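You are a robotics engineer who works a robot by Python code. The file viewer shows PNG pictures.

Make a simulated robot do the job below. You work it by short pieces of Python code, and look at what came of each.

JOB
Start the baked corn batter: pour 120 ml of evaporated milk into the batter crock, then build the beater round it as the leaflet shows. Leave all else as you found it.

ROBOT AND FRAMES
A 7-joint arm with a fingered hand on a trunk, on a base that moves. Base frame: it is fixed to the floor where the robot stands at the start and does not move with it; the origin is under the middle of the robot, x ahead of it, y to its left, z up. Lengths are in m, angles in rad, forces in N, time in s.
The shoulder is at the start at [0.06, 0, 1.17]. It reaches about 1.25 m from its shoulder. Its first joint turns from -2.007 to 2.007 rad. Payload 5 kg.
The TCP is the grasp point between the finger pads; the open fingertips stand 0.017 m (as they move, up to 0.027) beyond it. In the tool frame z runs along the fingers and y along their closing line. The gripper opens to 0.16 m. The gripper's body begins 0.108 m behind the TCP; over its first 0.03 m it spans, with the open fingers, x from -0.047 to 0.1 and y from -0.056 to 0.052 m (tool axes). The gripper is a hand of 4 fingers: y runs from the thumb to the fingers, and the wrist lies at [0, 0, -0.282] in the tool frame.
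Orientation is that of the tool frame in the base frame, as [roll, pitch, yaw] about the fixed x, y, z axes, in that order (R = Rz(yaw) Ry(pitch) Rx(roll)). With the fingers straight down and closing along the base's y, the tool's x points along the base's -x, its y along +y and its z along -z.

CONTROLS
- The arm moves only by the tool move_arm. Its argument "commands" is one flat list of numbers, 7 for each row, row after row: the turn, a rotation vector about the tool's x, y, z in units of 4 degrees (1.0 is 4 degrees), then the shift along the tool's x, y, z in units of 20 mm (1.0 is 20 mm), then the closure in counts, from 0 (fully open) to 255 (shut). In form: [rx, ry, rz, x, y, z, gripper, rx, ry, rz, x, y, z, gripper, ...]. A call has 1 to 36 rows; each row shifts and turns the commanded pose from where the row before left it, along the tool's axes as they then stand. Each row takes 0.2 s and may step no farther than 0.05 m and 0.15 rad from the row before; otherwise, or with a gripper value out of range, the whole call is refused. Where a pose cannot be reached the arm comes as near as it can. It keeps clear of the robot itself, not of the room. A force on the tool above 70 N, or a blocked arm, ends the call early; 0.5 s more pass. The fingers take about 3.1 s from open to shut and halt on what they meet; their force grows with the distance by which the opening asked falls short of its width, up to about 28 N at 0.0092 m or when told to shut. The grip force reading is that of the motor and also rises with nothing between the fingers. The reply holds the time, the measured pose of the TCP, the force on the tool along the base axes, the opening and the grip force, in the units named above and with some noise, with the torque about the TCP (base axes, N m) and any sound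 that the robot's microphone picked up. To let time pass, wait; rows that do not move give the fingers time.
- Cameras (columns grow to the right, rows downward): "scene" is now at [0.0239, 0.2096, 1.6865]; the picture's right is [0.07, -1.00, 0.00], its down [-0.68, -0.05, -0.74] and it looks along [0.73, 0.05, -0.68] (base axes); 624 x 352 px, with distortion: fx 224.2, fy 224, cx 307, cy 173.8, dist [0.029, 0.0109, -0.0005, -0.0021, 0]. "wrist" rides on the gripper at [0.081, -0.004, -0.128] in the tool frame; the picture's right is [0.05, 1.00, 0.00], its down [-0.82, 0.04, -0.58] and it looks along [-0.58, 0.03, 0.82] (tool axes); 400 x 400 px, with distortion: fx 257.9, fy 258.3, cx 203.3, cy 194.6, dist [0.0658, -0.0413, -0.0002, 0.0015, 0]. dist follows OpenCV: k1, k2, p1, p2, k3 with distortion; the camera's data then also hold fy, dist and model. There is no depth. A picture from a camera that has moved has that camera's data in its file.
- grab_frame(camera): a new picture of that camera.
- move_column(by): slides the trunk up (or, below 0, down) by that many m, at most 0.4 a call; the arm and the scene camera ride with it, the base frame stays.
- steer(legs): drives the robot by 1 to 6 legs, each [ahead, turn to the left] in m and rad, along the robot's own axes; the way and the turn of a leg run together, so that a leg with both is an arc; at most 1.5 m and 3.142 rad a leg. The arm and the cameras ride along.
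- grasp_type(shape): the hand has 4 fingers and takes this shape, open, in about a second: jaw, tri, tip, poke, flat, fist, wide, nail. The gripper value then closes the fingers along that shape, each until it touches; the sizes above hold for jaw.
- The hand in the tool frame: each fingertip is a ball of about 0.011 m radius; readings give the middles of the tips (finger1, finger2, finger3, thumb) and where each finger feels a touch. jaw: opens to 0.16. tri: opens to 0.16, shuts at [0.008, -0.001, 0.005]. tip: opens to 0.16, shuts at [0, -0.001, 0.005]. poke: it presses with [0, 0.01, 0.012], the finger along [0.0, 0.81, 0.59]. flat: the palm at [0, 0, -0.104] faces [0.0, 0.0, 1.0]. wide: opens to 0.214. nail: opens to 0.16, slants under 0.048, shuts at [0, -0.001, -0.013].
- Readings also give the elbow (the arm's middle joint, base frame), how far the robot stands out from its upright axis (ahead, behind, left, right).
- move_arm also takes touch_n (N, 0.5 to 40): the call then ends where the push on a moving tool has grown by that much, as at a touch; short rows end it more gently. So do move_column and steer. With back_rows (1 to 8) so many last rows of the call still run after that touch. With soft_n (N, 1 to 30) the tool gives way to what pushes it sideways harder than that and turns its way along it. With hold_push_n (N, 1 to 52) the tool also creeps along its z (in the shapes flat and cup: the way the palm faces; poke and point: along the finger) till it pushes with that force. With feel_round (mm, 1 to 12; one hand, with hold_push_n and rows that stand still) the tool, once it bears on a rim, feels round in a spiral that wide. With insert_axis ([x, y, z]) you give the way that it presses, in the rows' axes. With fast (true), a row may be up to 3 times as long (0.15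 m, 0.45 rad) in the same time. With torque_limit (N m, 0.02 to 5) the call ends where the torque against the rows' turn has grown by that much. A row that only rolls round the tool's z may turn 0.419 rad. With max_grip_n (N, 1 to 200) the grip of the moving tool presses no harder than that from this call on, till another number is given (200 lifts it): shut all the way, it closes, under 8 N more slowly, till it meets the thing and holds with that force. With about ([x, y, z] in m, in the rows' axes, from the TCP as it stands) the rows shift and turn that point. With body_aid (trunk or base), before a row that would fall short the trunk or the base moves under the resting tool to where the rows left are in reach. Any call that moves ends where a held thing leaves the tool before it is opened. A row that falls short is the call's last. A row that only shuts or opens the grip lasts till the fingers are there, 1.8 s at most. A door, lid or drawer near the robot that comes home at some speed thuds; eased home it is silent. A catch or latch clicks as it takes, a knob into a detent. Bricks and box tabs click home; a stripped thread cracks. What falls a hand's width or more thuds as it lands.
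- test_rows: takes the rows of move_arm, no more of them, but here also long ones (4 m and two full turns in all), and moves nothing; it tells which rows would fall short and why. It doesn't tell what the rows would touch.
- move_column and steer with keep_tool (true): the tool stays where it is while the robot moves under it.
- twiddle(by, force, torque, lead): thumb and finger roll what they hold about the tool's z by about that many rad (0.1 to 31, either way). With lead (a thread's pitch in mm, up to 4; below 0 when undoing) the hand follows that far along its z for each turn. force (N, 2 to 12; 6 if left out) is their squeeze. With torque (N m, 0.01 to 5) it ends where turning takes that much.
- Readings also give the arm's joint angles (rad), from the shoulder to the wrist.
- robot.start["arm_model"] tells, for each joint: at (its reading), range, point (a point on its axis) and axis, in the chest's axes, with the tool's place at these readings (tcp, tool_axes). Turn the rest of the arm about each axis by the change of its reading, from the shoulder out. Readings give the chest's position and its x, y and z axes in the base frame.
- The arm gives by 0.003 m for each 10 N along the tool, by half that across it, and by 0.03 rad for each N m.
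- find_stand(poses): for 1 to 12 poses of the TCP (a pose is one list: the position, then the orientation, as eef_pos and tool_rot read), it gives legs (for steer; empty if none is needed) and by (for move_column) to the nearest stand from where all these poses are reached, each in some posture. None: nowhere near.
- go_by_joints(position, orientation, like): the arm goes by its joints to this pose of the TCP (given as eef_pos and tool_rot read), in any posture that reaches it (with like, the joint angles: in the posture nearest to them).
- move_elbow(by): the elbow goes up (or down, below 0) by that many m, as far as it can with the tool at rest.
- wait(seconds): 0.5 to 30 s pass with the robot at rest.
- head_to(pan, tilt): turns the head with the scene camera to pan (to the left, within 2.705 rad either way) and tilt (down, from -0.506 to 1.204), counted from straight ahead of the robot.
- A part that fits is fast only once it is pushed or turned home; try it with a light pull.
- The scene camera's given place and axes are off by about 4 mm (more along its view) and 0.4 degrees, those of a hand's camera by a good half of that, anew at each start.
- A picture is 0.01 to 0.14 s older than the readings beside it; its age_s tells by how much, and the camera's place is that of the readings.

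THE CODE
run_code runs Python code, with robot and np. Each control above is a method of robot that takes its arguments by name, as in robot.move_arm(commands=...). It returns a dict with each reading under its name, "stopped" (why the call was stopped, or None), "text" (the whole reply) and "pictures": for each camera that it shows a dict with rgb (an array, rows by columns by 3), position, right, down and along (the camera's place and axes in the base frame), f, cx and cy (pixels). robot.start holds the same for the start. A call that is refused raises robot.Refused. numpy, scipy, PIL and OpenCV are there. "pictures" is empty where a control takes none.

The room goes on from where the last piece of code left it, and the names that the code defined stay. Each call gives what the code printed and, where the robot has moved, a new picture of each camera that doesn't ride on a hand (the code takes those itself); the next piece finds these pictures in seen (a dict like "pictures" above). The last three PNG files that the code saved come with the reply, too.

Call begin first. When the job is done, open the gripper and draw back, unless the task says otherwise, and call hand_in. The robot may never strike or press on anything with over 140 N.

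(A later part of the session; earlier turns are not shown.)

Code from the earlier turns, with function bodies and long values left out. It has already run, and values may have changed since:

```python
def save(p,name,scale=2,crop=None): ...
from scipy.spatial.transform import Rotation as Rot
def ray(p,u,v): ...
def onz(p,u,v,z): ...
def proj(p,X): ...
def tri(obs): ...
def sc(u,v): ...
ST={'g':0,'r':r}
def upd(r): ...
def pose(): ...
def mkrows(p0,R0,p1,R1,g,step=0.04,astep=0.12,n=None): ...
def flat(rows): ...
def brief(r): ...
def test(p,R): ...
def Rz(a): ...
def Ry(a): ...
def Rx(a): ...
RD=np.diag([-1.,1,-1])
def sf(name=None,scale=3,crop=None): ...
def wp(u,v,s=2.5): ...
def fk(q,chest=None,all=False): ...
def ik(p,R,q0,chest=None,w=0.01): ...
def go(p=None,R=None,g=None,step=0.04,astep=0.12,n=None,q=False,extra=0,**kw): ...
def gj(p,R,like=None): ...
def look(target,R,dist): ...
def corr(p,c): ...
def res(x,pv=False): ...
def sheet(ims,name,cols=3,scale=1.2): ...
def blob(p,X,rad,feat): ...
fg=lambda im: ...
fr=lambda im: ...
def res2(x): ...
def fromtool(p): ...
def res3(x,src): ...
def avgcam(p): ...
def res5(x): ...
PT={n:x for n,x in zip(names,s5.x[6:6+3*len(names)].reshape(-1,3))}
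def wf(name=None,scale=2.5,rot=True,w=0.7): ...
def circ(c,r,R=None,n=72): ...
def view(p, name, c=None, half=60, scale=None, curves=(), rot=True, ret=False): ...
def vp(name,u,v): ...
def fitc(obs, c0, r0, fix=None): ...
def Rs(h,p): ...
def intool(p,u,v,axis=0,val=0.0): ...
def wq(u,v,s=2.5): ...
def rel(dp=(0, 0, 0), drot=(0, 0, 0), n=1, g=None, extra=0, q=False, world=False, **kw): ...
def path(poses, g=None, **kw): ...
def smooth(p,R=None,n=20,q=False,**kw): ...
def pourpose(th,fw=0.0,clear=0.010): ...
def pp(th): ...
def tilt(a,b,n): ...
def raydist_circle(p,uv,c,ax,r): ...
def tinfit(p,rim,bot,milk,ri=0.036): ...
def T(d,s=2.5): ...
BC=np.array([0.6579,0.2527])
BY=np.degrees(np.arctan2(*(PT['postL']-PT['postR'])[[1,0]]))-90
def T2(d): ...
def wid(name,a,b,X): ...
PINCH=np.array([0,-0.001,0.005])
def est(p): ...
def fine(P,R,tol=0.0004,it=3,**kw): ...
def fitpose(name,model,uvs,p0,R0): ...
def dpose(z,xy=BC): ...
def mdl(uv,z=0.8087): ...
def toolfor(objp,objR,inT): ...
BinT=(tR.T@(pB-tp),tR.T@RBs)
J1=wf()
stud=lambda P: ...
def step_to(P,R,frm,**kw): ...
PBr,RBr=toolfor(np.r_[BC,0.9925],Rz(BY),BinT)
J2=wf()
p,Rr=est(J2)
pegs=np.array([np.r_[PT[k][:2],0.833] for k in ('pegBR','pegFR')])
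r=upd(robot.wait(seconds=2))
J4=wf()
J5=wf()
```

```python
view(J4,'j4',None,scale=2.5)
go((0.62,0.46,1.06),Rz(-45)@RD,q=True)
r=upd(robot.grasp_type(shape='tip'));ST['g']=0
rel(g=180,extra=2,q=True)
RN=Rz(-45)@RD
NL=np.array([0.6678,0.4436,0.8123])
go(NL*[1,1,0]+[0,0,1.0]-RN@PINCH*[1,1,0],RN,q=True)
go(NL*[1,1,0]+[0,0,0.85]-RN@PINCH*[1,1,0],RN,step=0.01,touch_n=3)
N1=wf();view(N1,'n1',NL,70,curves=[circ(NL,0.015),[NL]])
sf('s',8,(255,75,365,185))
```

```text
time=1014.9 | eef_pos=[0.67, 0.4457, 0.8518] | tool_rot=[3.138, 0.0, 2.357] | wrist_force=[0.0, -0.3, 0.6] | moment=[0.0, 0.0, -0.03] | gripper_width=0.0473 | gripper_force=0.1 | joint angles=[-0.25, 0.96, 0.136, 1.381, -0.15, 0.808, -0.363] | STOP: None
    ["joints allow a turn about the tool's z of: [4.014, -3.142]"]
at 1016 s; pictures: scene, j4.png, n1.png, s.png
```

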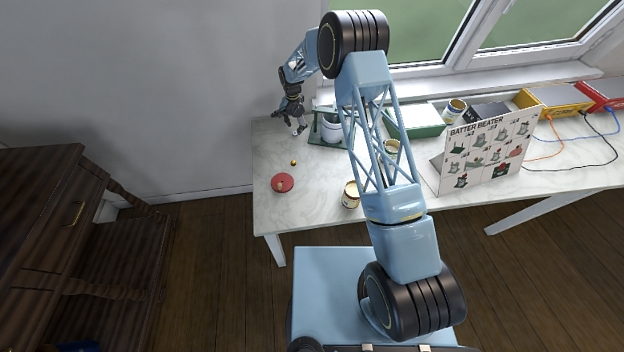

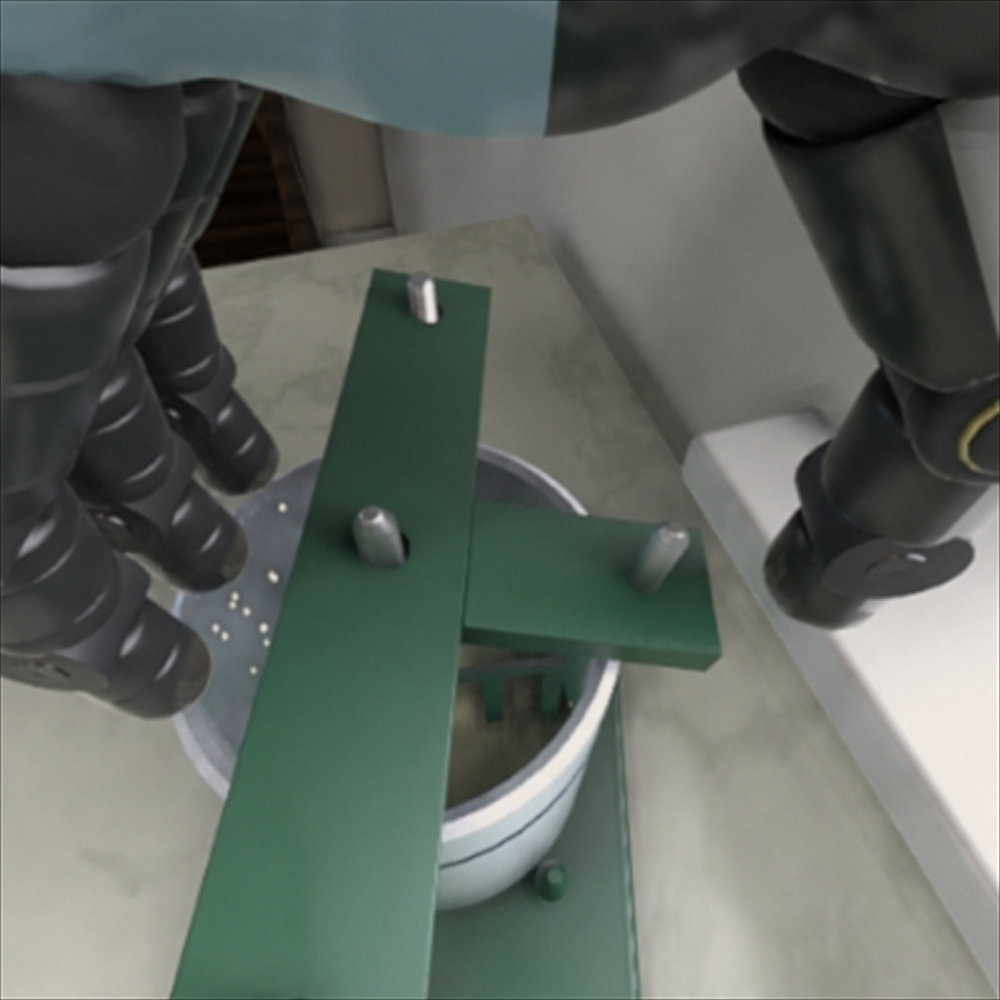

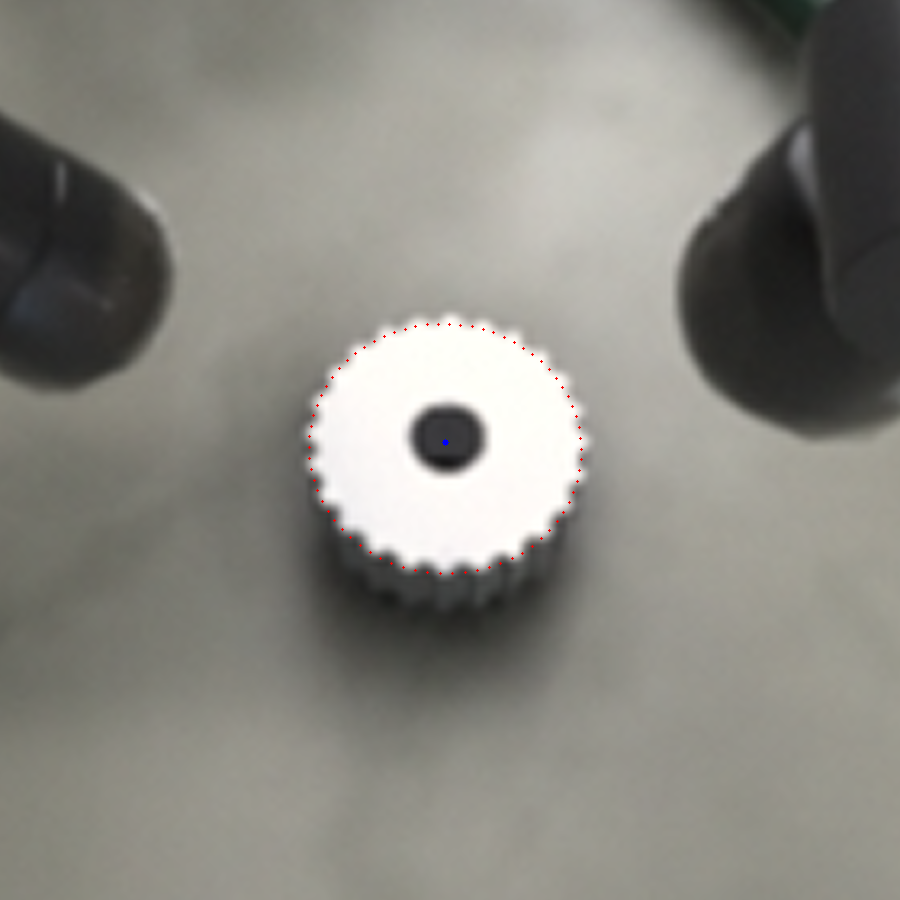

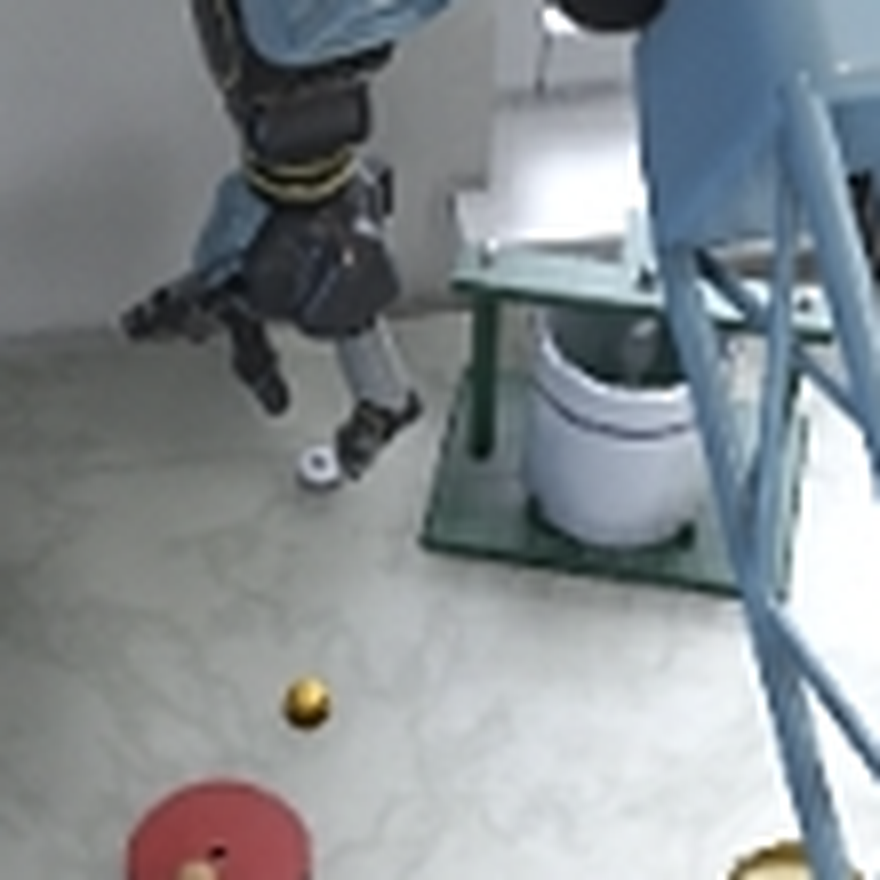

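```python
NLm=onz(*vp('n1',447,438),0.8123);print(NLm)
step_to(np.r_[NLm[:2],0.826]-RN@PINCH*[1,1,0],RN,N1,touch_n=3)
N2=wf();view(N2,'n2',NL,70,curves=[circ(NL,0.015),[NL]])
r=rel((0,0,0.012),n=12,touch_n=2.5)
N3=wf();view(N3,'n3',(205,190),70,curves=[circ(NL,0.015),[NL]])
```

```text
[0.668  0.4431 0.8123]
step [ -0.6342  -1.8423 -24.5958] [-0.1688  0.1163 -0.0561]
time=1020.7 | eef_pos=[0.6691, 0.4453, 0.8195] | tool_rot=[-3.139, 0.004, 2.357] | wrist_force=[0.8, 0.0, 0.7] | moment=[0.02, 0.02, 0.01] | gripper_width=0.0477 | gripper_force=0.0 | joint angles=[-0.257, 1.002, 0.126, 1.375, -0.159, 0.771, -0.356] | STOP: stopped in row 11: the force on the tool changed by as much as was asked; the commanded pose now lies on the row's line, as far along as the tool got
    ['touch: [-, [0.0039, 0.033, 0.0184], -, -]', "joints allow a turn about the tool's z of: [4.014, -3.142]", "stopped in row 11: the force on the tool changed by as much as was asked; the commanded pose now lies on the row's line, as far along as the tool got"]
at 1021 s; pictures: scene, n2.png, n3.png
```

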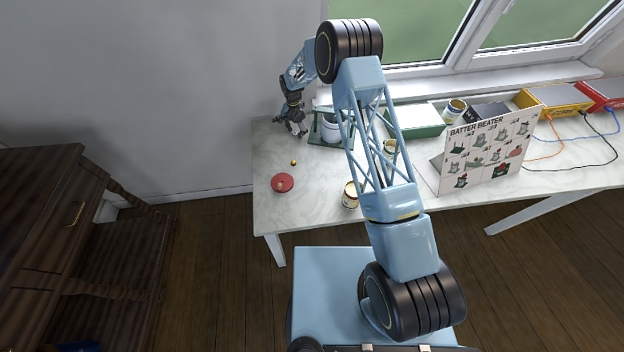

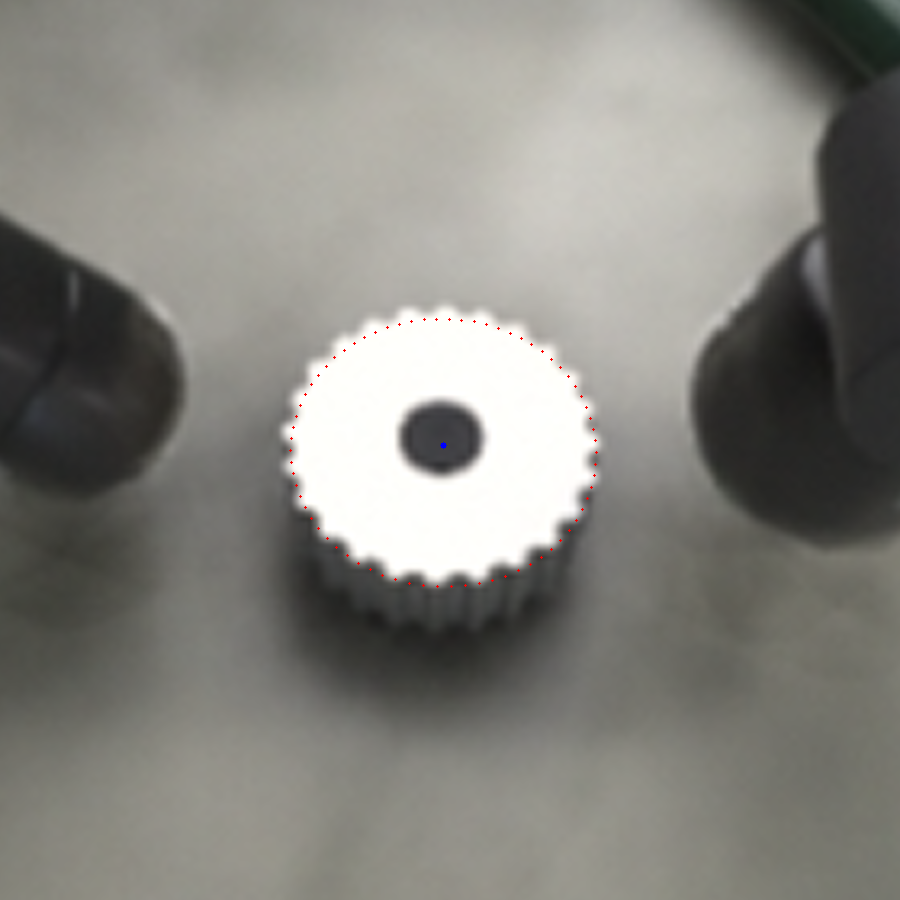

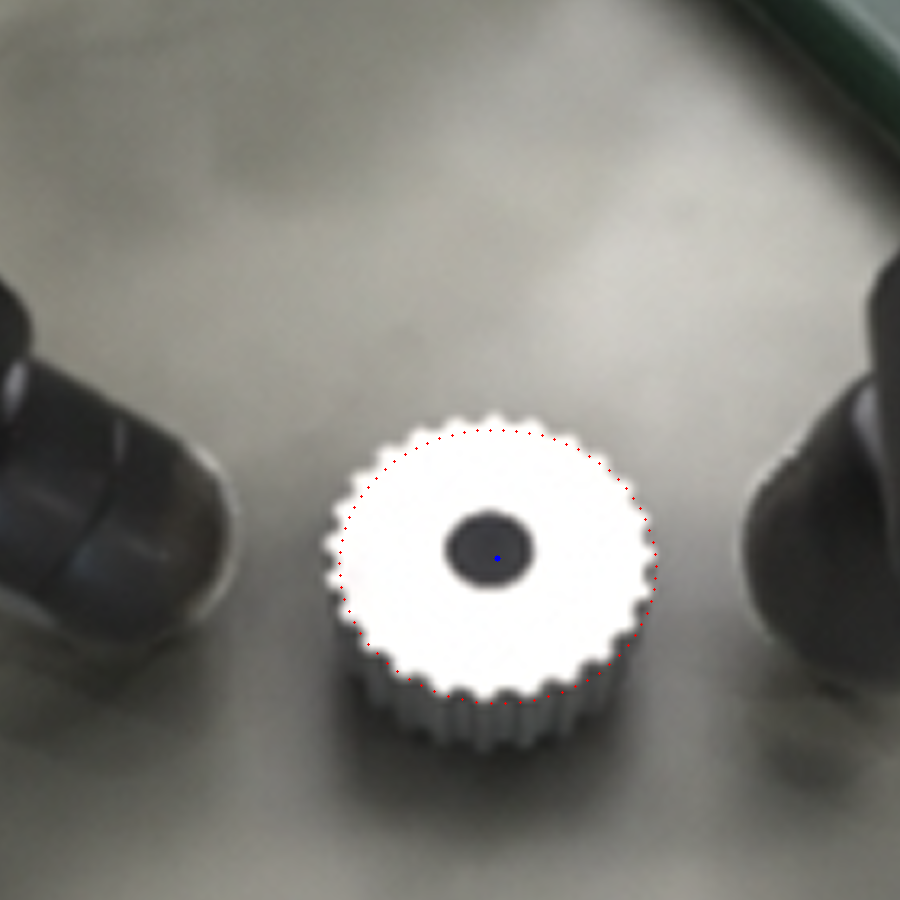

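```python
def intool(p,u,v,axis=2,val=0.0):
    tp,tR=est(p);o,d=ray(p,u,v);o=tR.T@(o-tp);d=tR.T@d
    return o+d*(val-o[axis])/d[axis]
c=intool(*vp('n3',490,549),2,0.0066);print('top centre',c)
a=intool(*vp('n3',485,702),2,0.0066);print('near top',a,'near bottom',intool(*vp('n3',484,752),0,a[0]))
print('dia',intool(*vp('n3',322,545),2,0.0066)-intool(*vp('n3',658,552),2,0.0066))
```

```text
top centre [-0.0005 -0.0002  0.0066]
near top [ 0.0154 -0.0004  0.0066] near bottom [ 0.0154 -0.0004  0.0173]
dia [0.0008 0.032  0.    ]
at 1021 s; pictures: none, as the robot has not moved
```

```python
r=rel(g=255,extra=5,max_grip_n=5,hold_push_n=2);print(r['fingertips'])
N4=wf()
r=rel((0,0,-0.02),n=5)
r=upd(robot.wait(seconds=6));print(r['mean force'],r['gripper_width'],r['fingertips'],r.get('touch'))
N5=wf(w=0)
a=view(N4,'n4',(205,190),70,ret=True);b=view(N5,'n5',(205,190),70,ret=True);sheet([a,b],'n',2,1)
```

```text
time=1024.3 | eef_pos=[0.6688, 0.4445, 0.8182] | tool_rot=[-3.139, 0.004, 2.357] | wrist_force=[-0.2, -0.1, 2.4] | moment=[0.02, 0.02, 0.04] | gripper_width=0.0261 | gripper_force=5.1 | joint angles=[-0.257, 1.002, 0.126, 1.375, -0.161, 0.773, -0.356] | STOP: None
    ['mean force: [-0.17, -0.27, 1.68]', 'touch: [-, [-0.0003, 0.0164, 0.0095], -, [0.0021, -0.0191, 0.0076]]', "joints allow a turn about the tool's z of: [4.014, -3.142]"]
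[[0.0303, 0.0998, 0.002], [0.0001, 0.0227, 0.0068], [-0.0296, 0.1086, -0.0023], [-0.0005, -0.0254, 0.0036]]
time=1026.4 | eef_pos=[0.6685, 0.4428, 0.8379] | tool_rot=[-3.139, 0.004, 2.357] | wrist_force=[-1.0, -0.2, -0.2] | moment=[-0.03, -0.03, -0.02] | gripper_width=0.0261 | gripper_force=4.8 | joint angles=[-0.255, 0.976, 0.127, 1.381, -0.157, 0.794, -0.358] | STOP: None
    ['touch: [-, [-0.001, 0.0149, 0.0058], -, [0.0028, -0.0162, 0.0049]]', "joints allow a turn about the tool's z of: [4.014, -3.142]"]
[0.05, 0.1, -0.5] 0.0261 [[0.0303, 0.0998, 0.002], [0.0001, 0.0227, 0.0068], [-0.0305, 0.1009, 0.0023], [-0.0005, -0.0254, 0.0036]] [None, [-0.0008, 0.0143, 0.0057], None, [0.0027, -0.016, 0.0046]]
at 1032 s; pictures: scene, n.png
```

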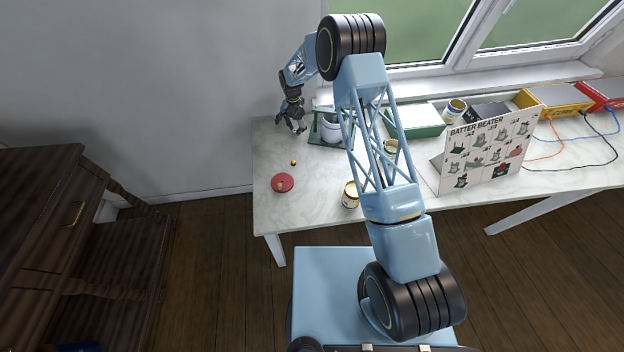

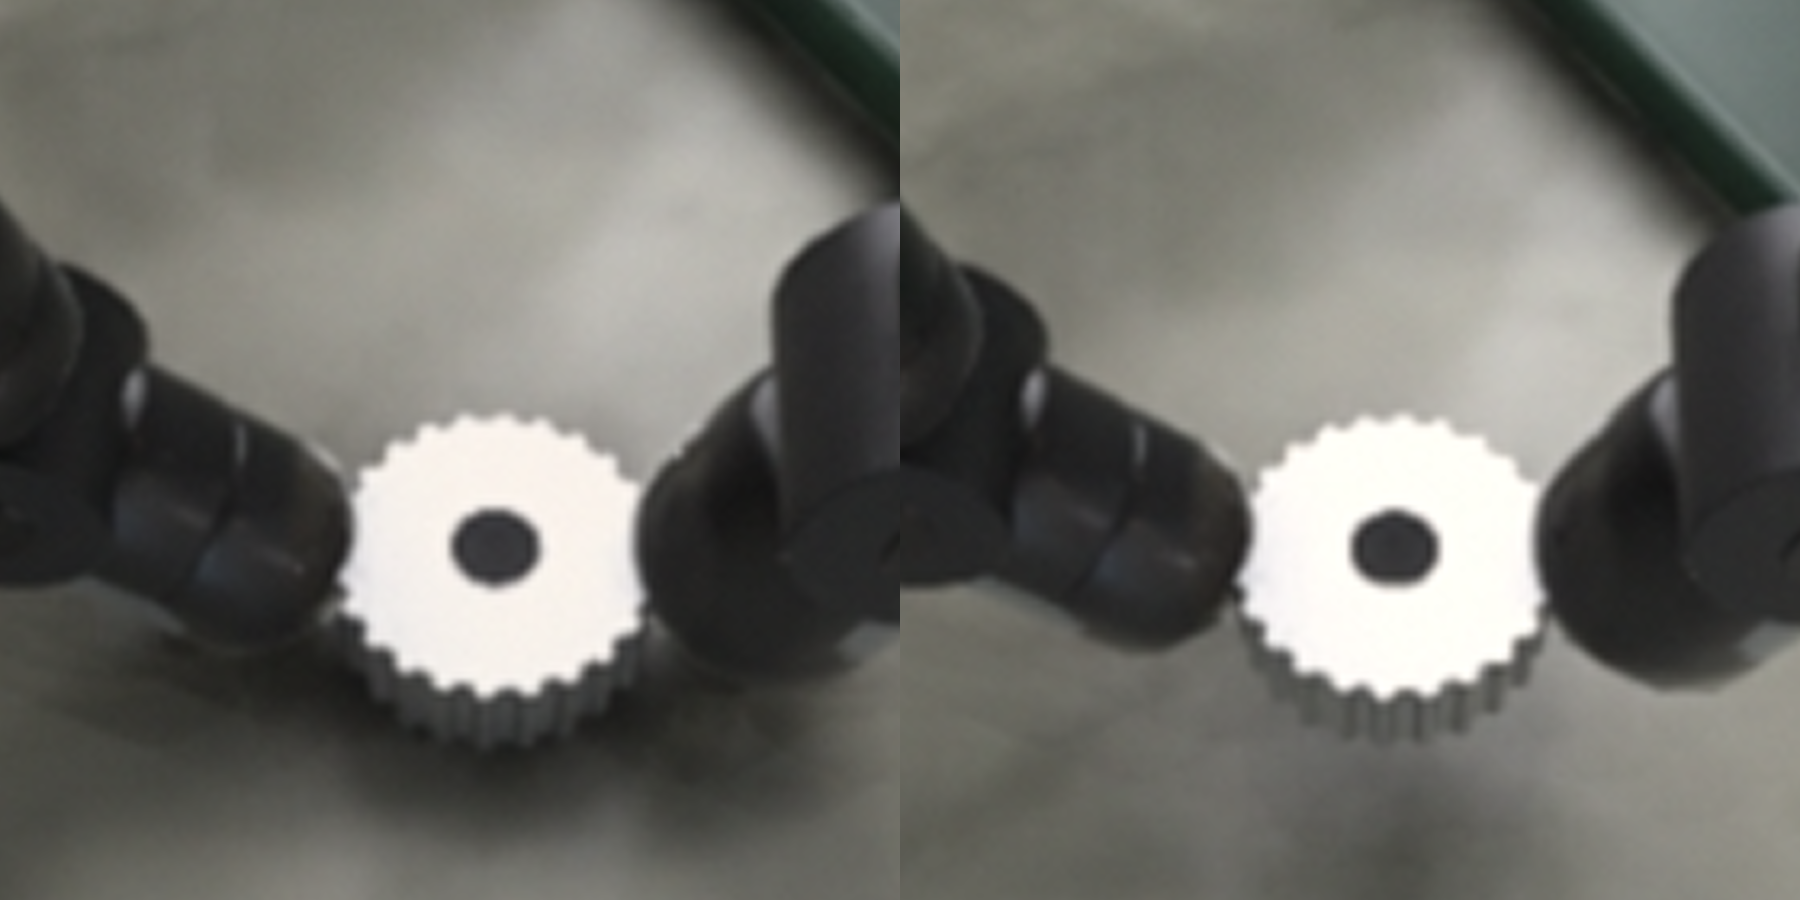

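```python
NinT=intool(*vp('n5',495,547),2,0.0062);print(NinT)
RS=Rz(BY+90)@RD
p,R=pose();smooth(p+[0,0,0.21],R,n=14,q=True)
SL=PT['postL'].copy();SL[2]=0.9787
def npose(S,h,R=None): 
    R=RS if R is None else R
    return S+[0,0,h]-R@np.r_[NinT[:2],0.018]
smooth(npose(SL,0.05),RS,n=34)
N6=wf();view(N6,'n6',(205,150),90,curves=[[SL]])
smooth(npose(SL,0.006)-0.024*RS[:,0],RS,n=8,q=True)
N7=wf();view(N7,'n7',(205,150),90,curves=[[SL]])
```

```text
[-0.0005 -0.0006  0.0062]
time=1042.2 | eef_pos=[0.6778, 0.3405, 1.0473] | tool_rot=[3.141, 0.002, -1.788] | wrist_force=[-0.3, 0.6, -1.6] | moment=[-0.01, -0.01, 0.0] | gripper_width=0.026 | gripper_force=4.9 | joint angles=[0.183, 0.787, 0.635, 1.396, -0.487, 1.115, -2.412] | STOP: None
    ['touch: [-, [-0.0008, 0.0135, 0.0063], -, [0.0008, -0.0165, 0.0045]]', "joints allow a turn about the tool's z of: [6.283, -0.873]"]
at 1046 s; pictures: scene, n6.png, n7.png
```

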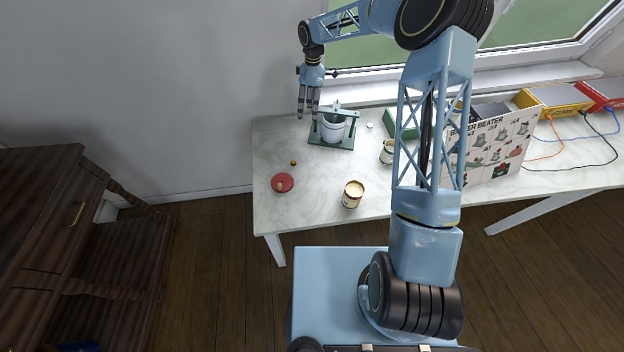

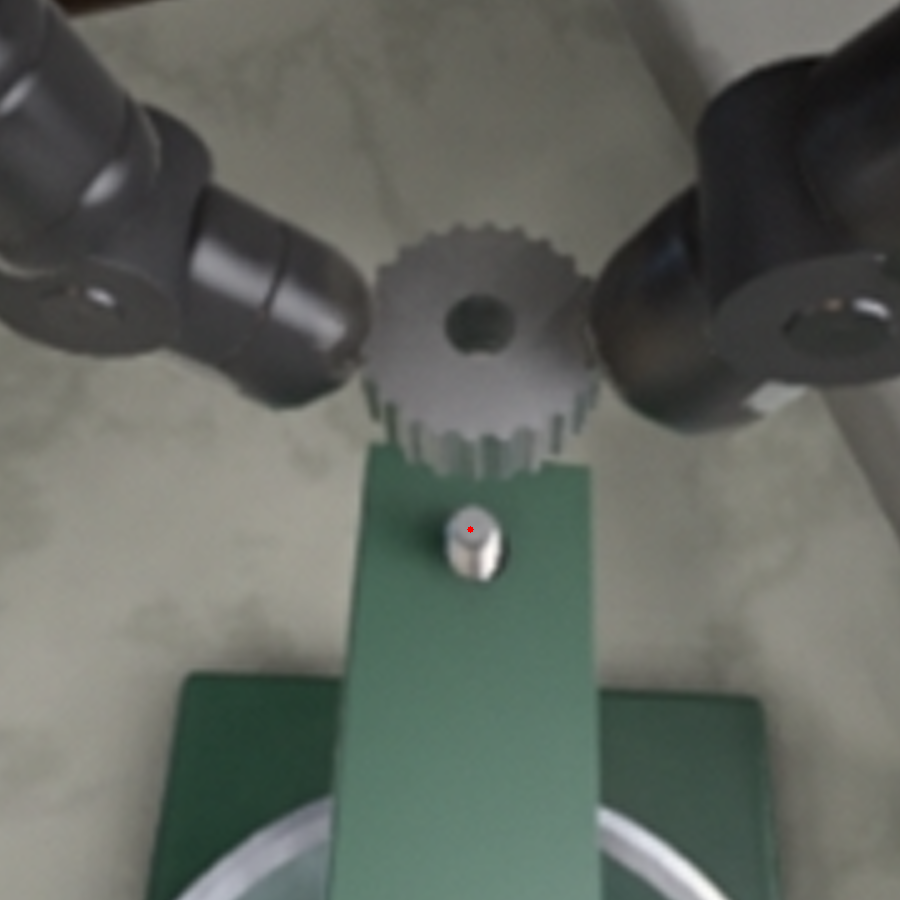

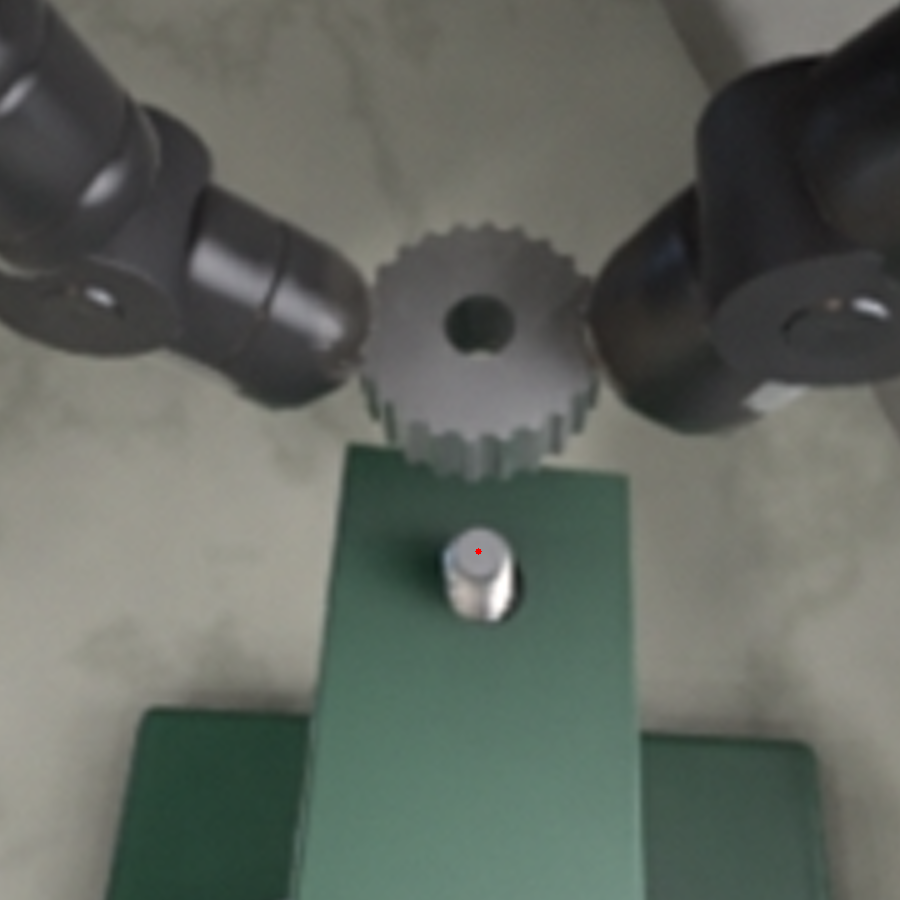

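```python
NinT=intool(*vp('n7',480,324),2,0.0062);print(NinT)
S7=onz(*vp('n7',478,554),0.9787);print(S7,SL)
step_to(npose(S7,0.004),RS,N7,touch_n=2)
N8=wf();print((npose(S7,0.004)-est(N8)[0])*1000)
# base corners as seen in N7, as landmarks
LM=np.array([onz(*vp('n7',145,709),0.811),onz(*vp('n7',813,742),0.811)])
view(N8,'n8',(205,150),90,curves=[[S7],[LM[0]],[LM[1]]])
```

```text
[-0.0006 -0.      0.0062]
[0.6765 0.34   0.9787] [0.6765 0.3404 0.9787]
step [ -3.7261 -22.2964  -0.6538] [-0.0276  0.1822 -0.1657]
[-0.4192 -0.7091 -0.2202]
at 1048 s; pictures: scene, n8.png
```

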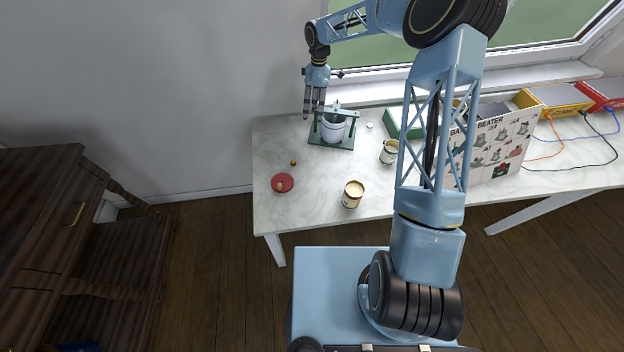

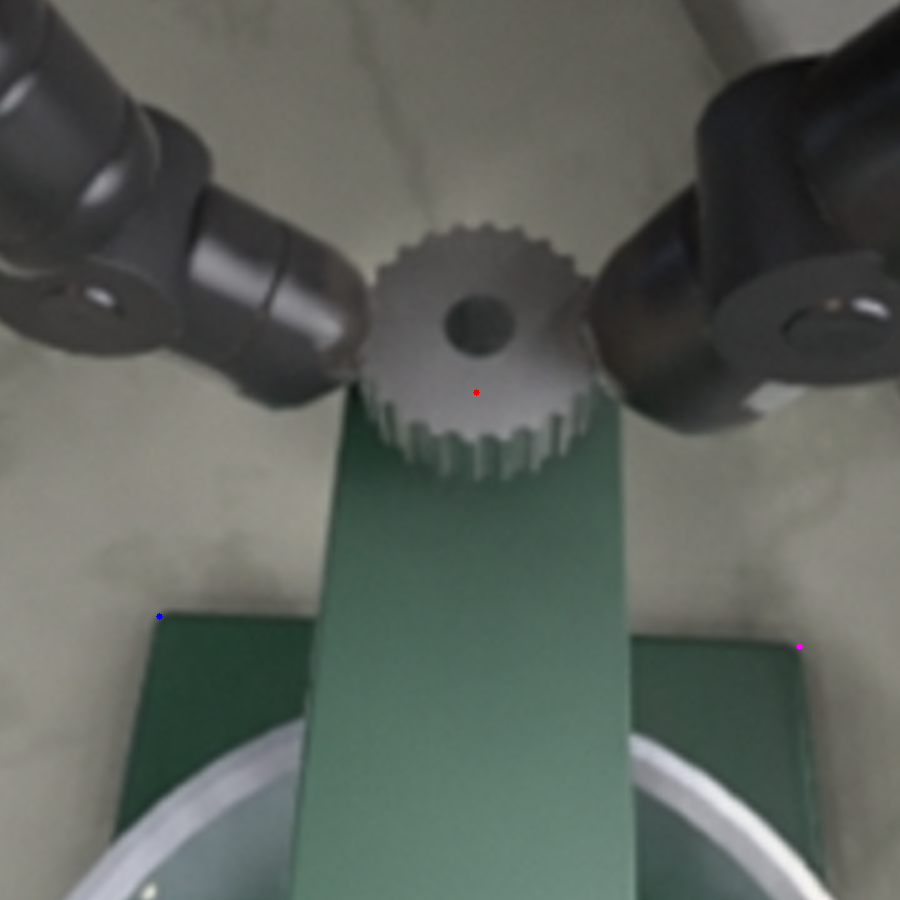

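```python
rel((-0.0002,-0.0002,0),world=True,q=True)
r=rel((0,0,-0.02),world=True,n=25,touch_n=2)
r=upd(robot.wait(seconds=2));print(r['mean force'],r['moment'],r['eef_pos'],r.get('touch'))
N9=wf(w=0);print(est(N9)[0]);view(N9,'n9',(205,150),90,curves=[[S7],[LM[0]],[LM[1]]])
```

```text
time=1051.7 | eef_pos=[0.676, 0.3419, 0.9901] | tool_rot=[3.14, 0.002, -1.777] | wrist_force=[0.1, 2.5, -0.5] | moment=[0.03, 0.02, -0.03] | gripper_width=0.0257 | gripper_force=4.6 | joint angles=[0.173, 0.84, 0.611, 1.431, -0.518, 1.031, -2.396] | STOP: stopped in row 16: the force on the tool changed by as much as was asked; the commanded pose now lies on the row's line, as far along as the tool got
    ['touch: [-, [-0.0011, 0.0145, 0.0074], -, [0.0009, -0.0159, 0.0047]]', "joints allow a turn about the tool's z of: [6.283, -0.873]", "stopped in row 16: the force on the tool changed by as much as was asked; the commanded pose now lies on the row's line, as far along as the tool got"]
[-0.61, 2.37, -1.38] [-0.03, 0.03, -0.01] [0.676, 0.3418, 0.9901] [None, [-0.0008, 0.0137, 0.0075], None, [0.0014, -0.0155, 0.005]]
[0.6762 0.3415 0.9897]
at 1054 s; pictures: scene, n9.png
```

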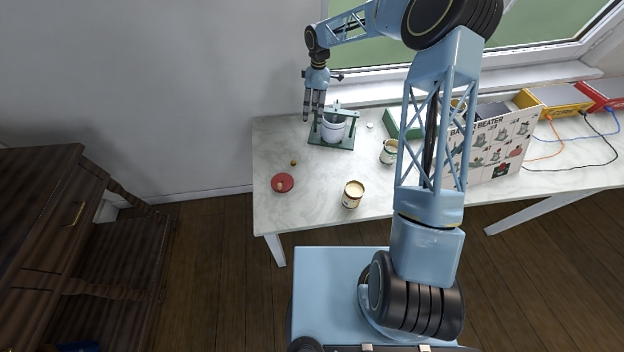

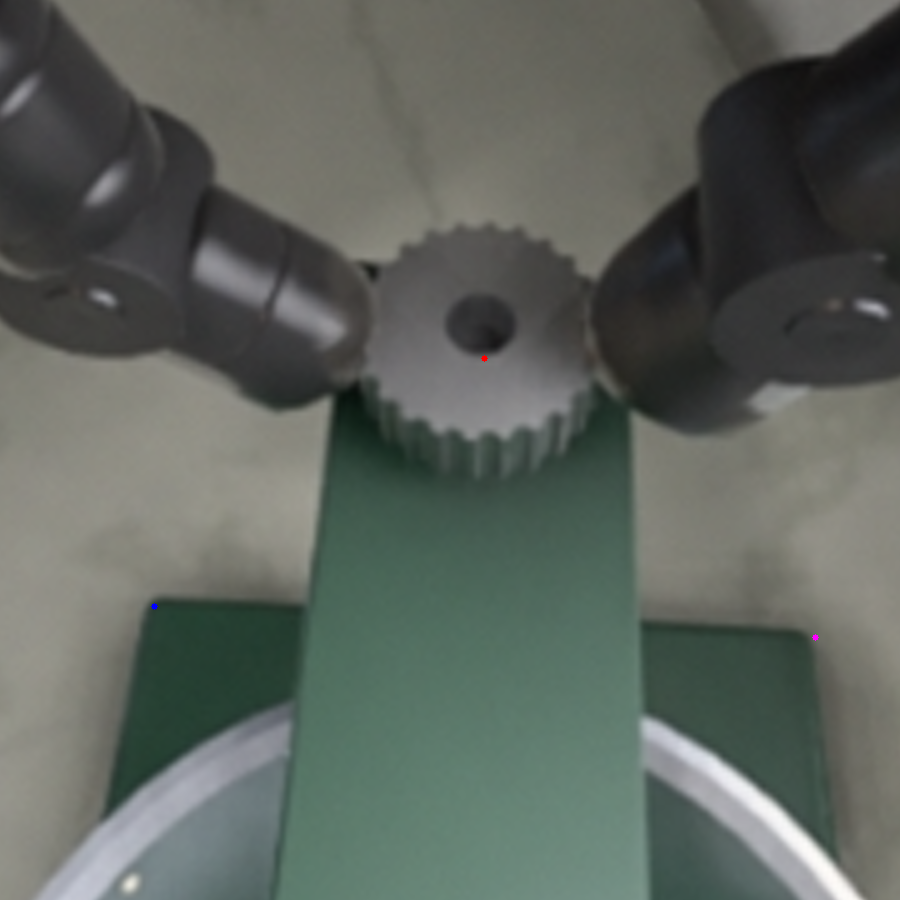

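```python
def relax(it=3,tol=0.6,w=1.5):
    for i in range(it):
        r=upd(robot.wait(seconds=w));f=np.array(r['mean force']);print('  F',f,r['eef_pos'])
        if np.hypot(f[0],f[1])<tol: break
        rel(np.r_[np.clip(f[:2]*0.0002,-.001,.001),0],world=True,q=True)
    return r
relax()
r=rel((0,0,-0.008),world=True,n=16,touch_n=3)
r=upd(robot.wait(seconds=2));print(r['mean force'],r['moment'],r['eef_pos'],r.get('touch'))
N9=wf(w=0);print(est(N9)[0]);view(N9,'n9',(205,150),90,curves=[[S7],[LM[0]],[LM[1]]])
```

```text
F [-0.69  2.58 -1.27] [0.676, 0.3418, 0.9901]
  F [-0.64  1.23 -1.88] [0.676, 0.3421, 0.9903]
  F [-0.8   1.02 -1.31] [0.676, 0.3421, 0.9903]
time=1061.0 | eef_pos=[0.6758, 0.3425, 0.9889] | tool_rot=[-3.14, 0.0, -1.777] | wrist_force=[0.3, 0.3, 1.2] | moment=[0.02, -0.02, 0.02] | gripper_width=0.0257 | gripper_force=5.3 | joint angles=[0.171, 0.84, 0.609, 1.433, -0.52, 1.03, -2.395] | STOP: stopped in row 6: the force on the tool changed by as much as was asked; the commanded pose now lies on the row's line, as far along as the tool got
    ['touch: [-, [-0.0005, 0.0142, 0.0062], -, [0.0014, -0.0163, 0.0052]]', "joints allow a turn about the tool's z of: [6.283, -0.873]", "stopped in row 6: the force on the tool changed by as much as was asked; the commanded pose now lies on the row's line, as far along as the tool got"]
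[-0.18, -0.18, 1.26] [-0.02, 0.0, -0.01] [0.6758, 0.3425, 0.9889] [None, [-0.0007, 0.0143, 0.0051], None, [0.0011, -0.0173, 0.0054]]
[0.6755 0.3419 0.9887]
at 1063 s; pictures: scene, n9.png
```

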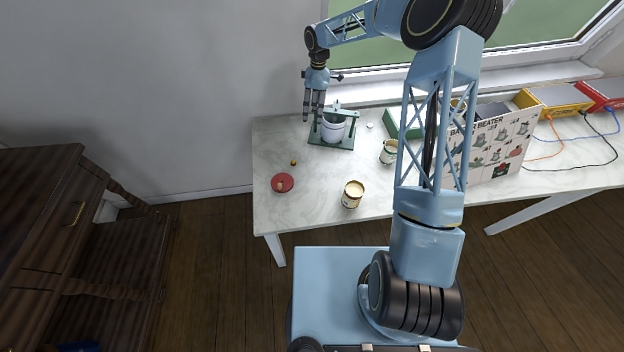

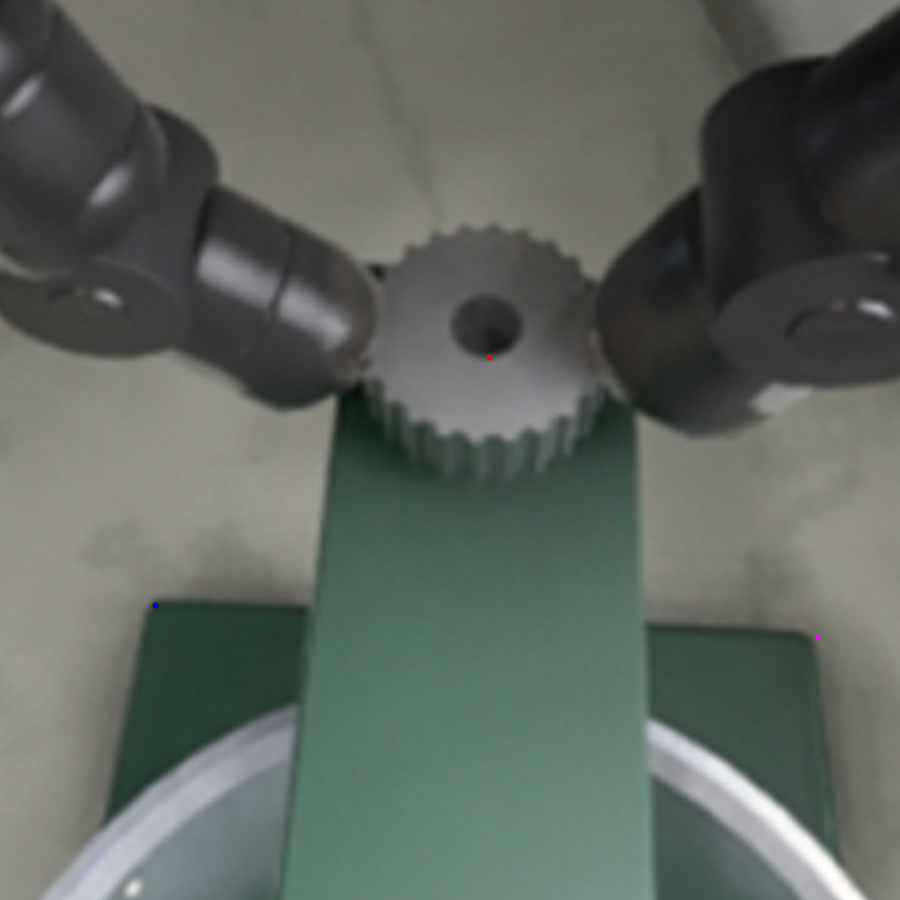

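```python
r=upd(robot.twiddle(by=6.28,force=6,lead=1.25,torque=0.15));print(r['text'])
N10=wf();print(est(N10)[0]);view(N10,'n10',(205,150),90,curves=[[S7],[LM[0]],[LM[1]]])
```

```text
time: 1085.8
eef_pos: [0.6786, 0.3443, 0.9873]
tool_rot: [-3.128, 0.006, 1.343]
wrist_force: [-0.1, -1.2, 0.6]
mean force: [0.95, 0.47, 0.24]
moment: [0.02, 0.03, 0.01]
gripper_width: 0.0337
gripper_force: 0.1
shape: tip
fingertips: [[0.0301, 0.124, -0.0141], [-0.0002, 0.0282, 0.0069], [-0.0294, 0.1244, -0.0149], [-0.0005, -0.0293, 0.004]]
joint angles: [-0.262, 0.771, -0.091, 1.408, 0.077, 0.979, 0.37]
elbow: [0.2839, 0.285, 1.4952]
trunk travel left (down, up): [-0.523, 0.467]
robot x, y, heading: [-0.1432, 0.1932, -0.009]
stands out: [0.965, 0.31, 0.35, 0.35]
chest position: [-0.1442, 0.1943, 1.168]
chest axes: [[0.9999, -0.0103, -0.0001], [0.0103, 0.9999, -0.0002], [0.0001, 0.0002, 1.0]]
head pan, tilt: [0.0, 1.0]
fingers rolled: 6.283
strokes: 3
[0.6783 0.3439 0.9867]
at 1086 s; pictures: scene, n10.png
```

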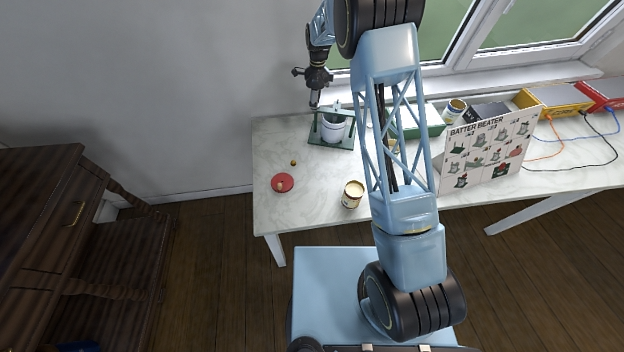

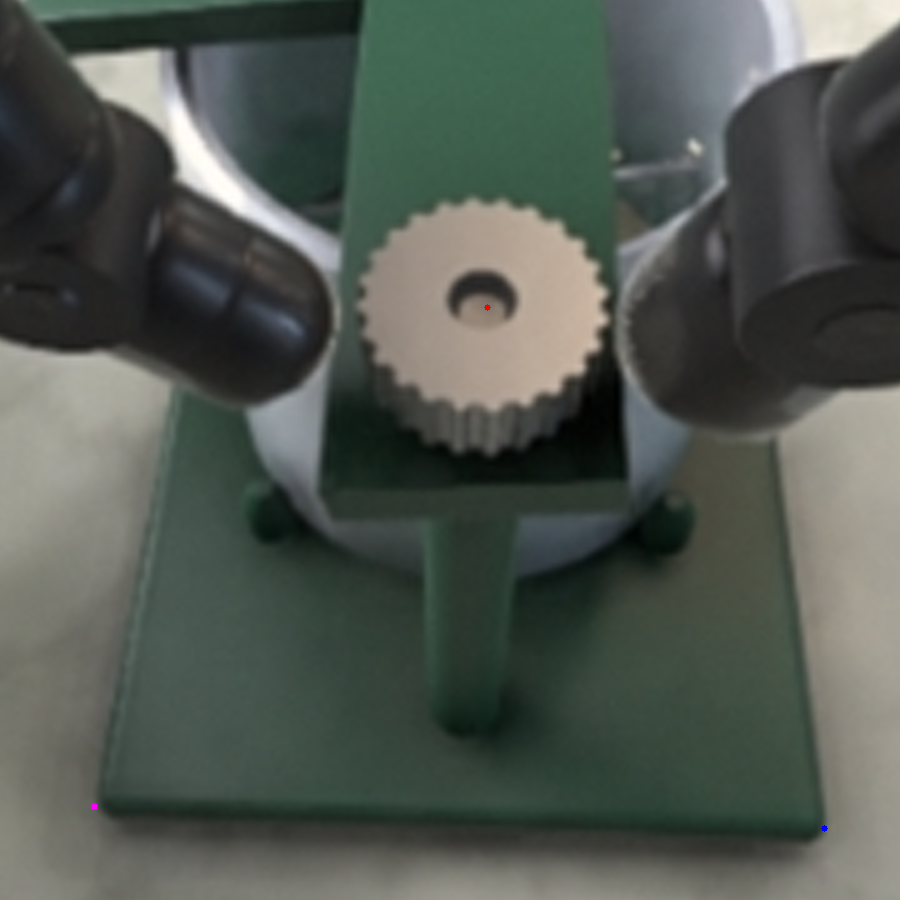

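```python
def roll(deg,dz=0.0,step=20,**kw):
    n=int(np.ceil(abs(deg)/step))
    rows=[[0,0,deg/n/4,0,0,dz/n/0.02,ST['g']]]*n
    return upd(robot.move_arm(commands=flat(rows),about=[0,-0.0008,0],**kw))
ST['g']=195
rel(g=190,extra=1,q=True)
rel((0,0,-0.004),q=True)
r=roll(-180);brief(r)
zt=0.9822
Pn=np.r_[SL[:2],zt+0.0055]-RS@np.array([0,-0.0008,0])
N11=fine(Pn,RS,it=2)
view(N11,'n11',(205,150),90,curves=[[np.r_[SL[:2],zt]],[LM[0]],[LM[1]]])
```

```text
time=1090.3 | eef_pos=[0.6781, 0.344, 0.9901] | tool_rot=[3.129, -0.003, -1.797] | wrist_force=[0.2, -0.4, 0.1] | moment=[-0.02, 0.02, 0.01] | gripper_width=0.0394 | gripper_force=0.1 | joint angles=[0.178, 0.855, 0.634, 1.41, -0.532, 1.065, -2.37] | STOP: None
    ["joints allow a turn about the tool's z of: [6.283, -0.873]"]
fine err [-0.0329 -0.1439  0.5494] [ 0.0945  0.16   -0.0208]
at 1093 s; pictures: scene, n11.png
```

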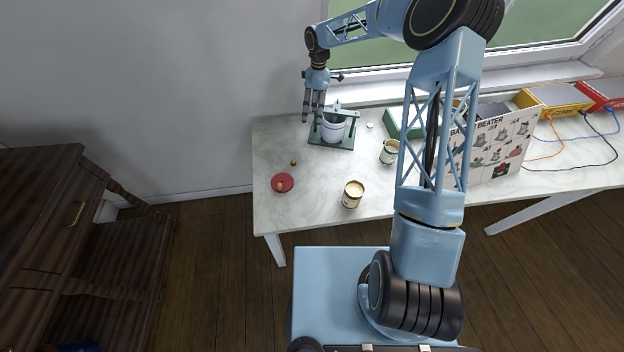

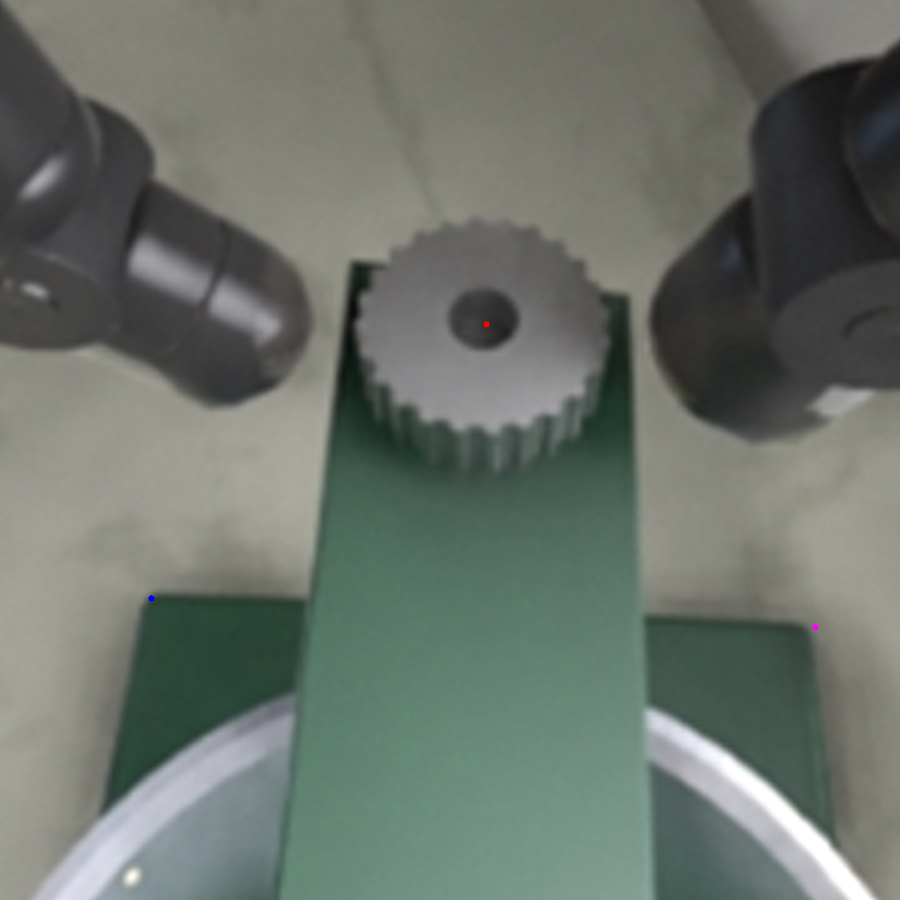

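```python
def sh(r,tag=''):
    t=r['text'].split('\n');ks=['time','eef_pos','tool_rot','wrist_force','moment','gripper','shape','fingertips','elbow','trunk','robot x','stands','chest','head','joint','touch','mean force']
    print(tag,r['eef_pos'],round(np.degrees(r['tool_rot'][2])%360-180,1),r.get('mean force',r['wrist_force']),r['moment'],r['gripper_width'],[l for l in t if not any(l.startswith(k) for k in ks)])
rel((0,0,-0.0015),q=True)
sh(rel(g=255,extra=3,max_grip_n=6,q=True),'grip')
for k in range(3):
    r=roll(60,0.0002,step=12,torque_limit=0.15);sh(r,'roll')
    if r['stopped']:break
r=upd(robot.wait(seconds=1.5));sh(r);print(r.get('touch'))
N12=wf(w=0);view(N12,'n12',(205,150),90,curves=[[np.r_[SL[:2],zt]],[LM[0]],[LM[1]]])
```

```text
grip [0.6763, 0.3411, 0.9893] 78.0 [-0.36, -0.08, 0.18] [-0.01, 0.0, -0.01] 0.0254 []
roll [0.6762, 0.3411, 0.988] 17.7 [0.5, 0.5, 0.5] [-0.01, -0.03, 0.04] 0.0255 []
roll [0.6776, 0.3416, 0.9889] -42.4 [-0.1, -0.5, 0.5] [-0.02, -0.02, 0.04] 0.025 []
roll [0.6776, 0.3406, 0.9899] -102.5 [0.5, 0.4, -0.4] [0.03, 0.02, 0.02] 0.025 []
 [0.6776, 0.3408, 0.9899] -102.1 [0.16, -0.18, 0.22] [0.0, -0.03, 0.05] 0.025 []
[None, [0.0011, 0.0148, 0.0074], None, [-0.0005, -0.0151, 0.0075]]
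at 1102 s; pictures: scene, n12.png
```

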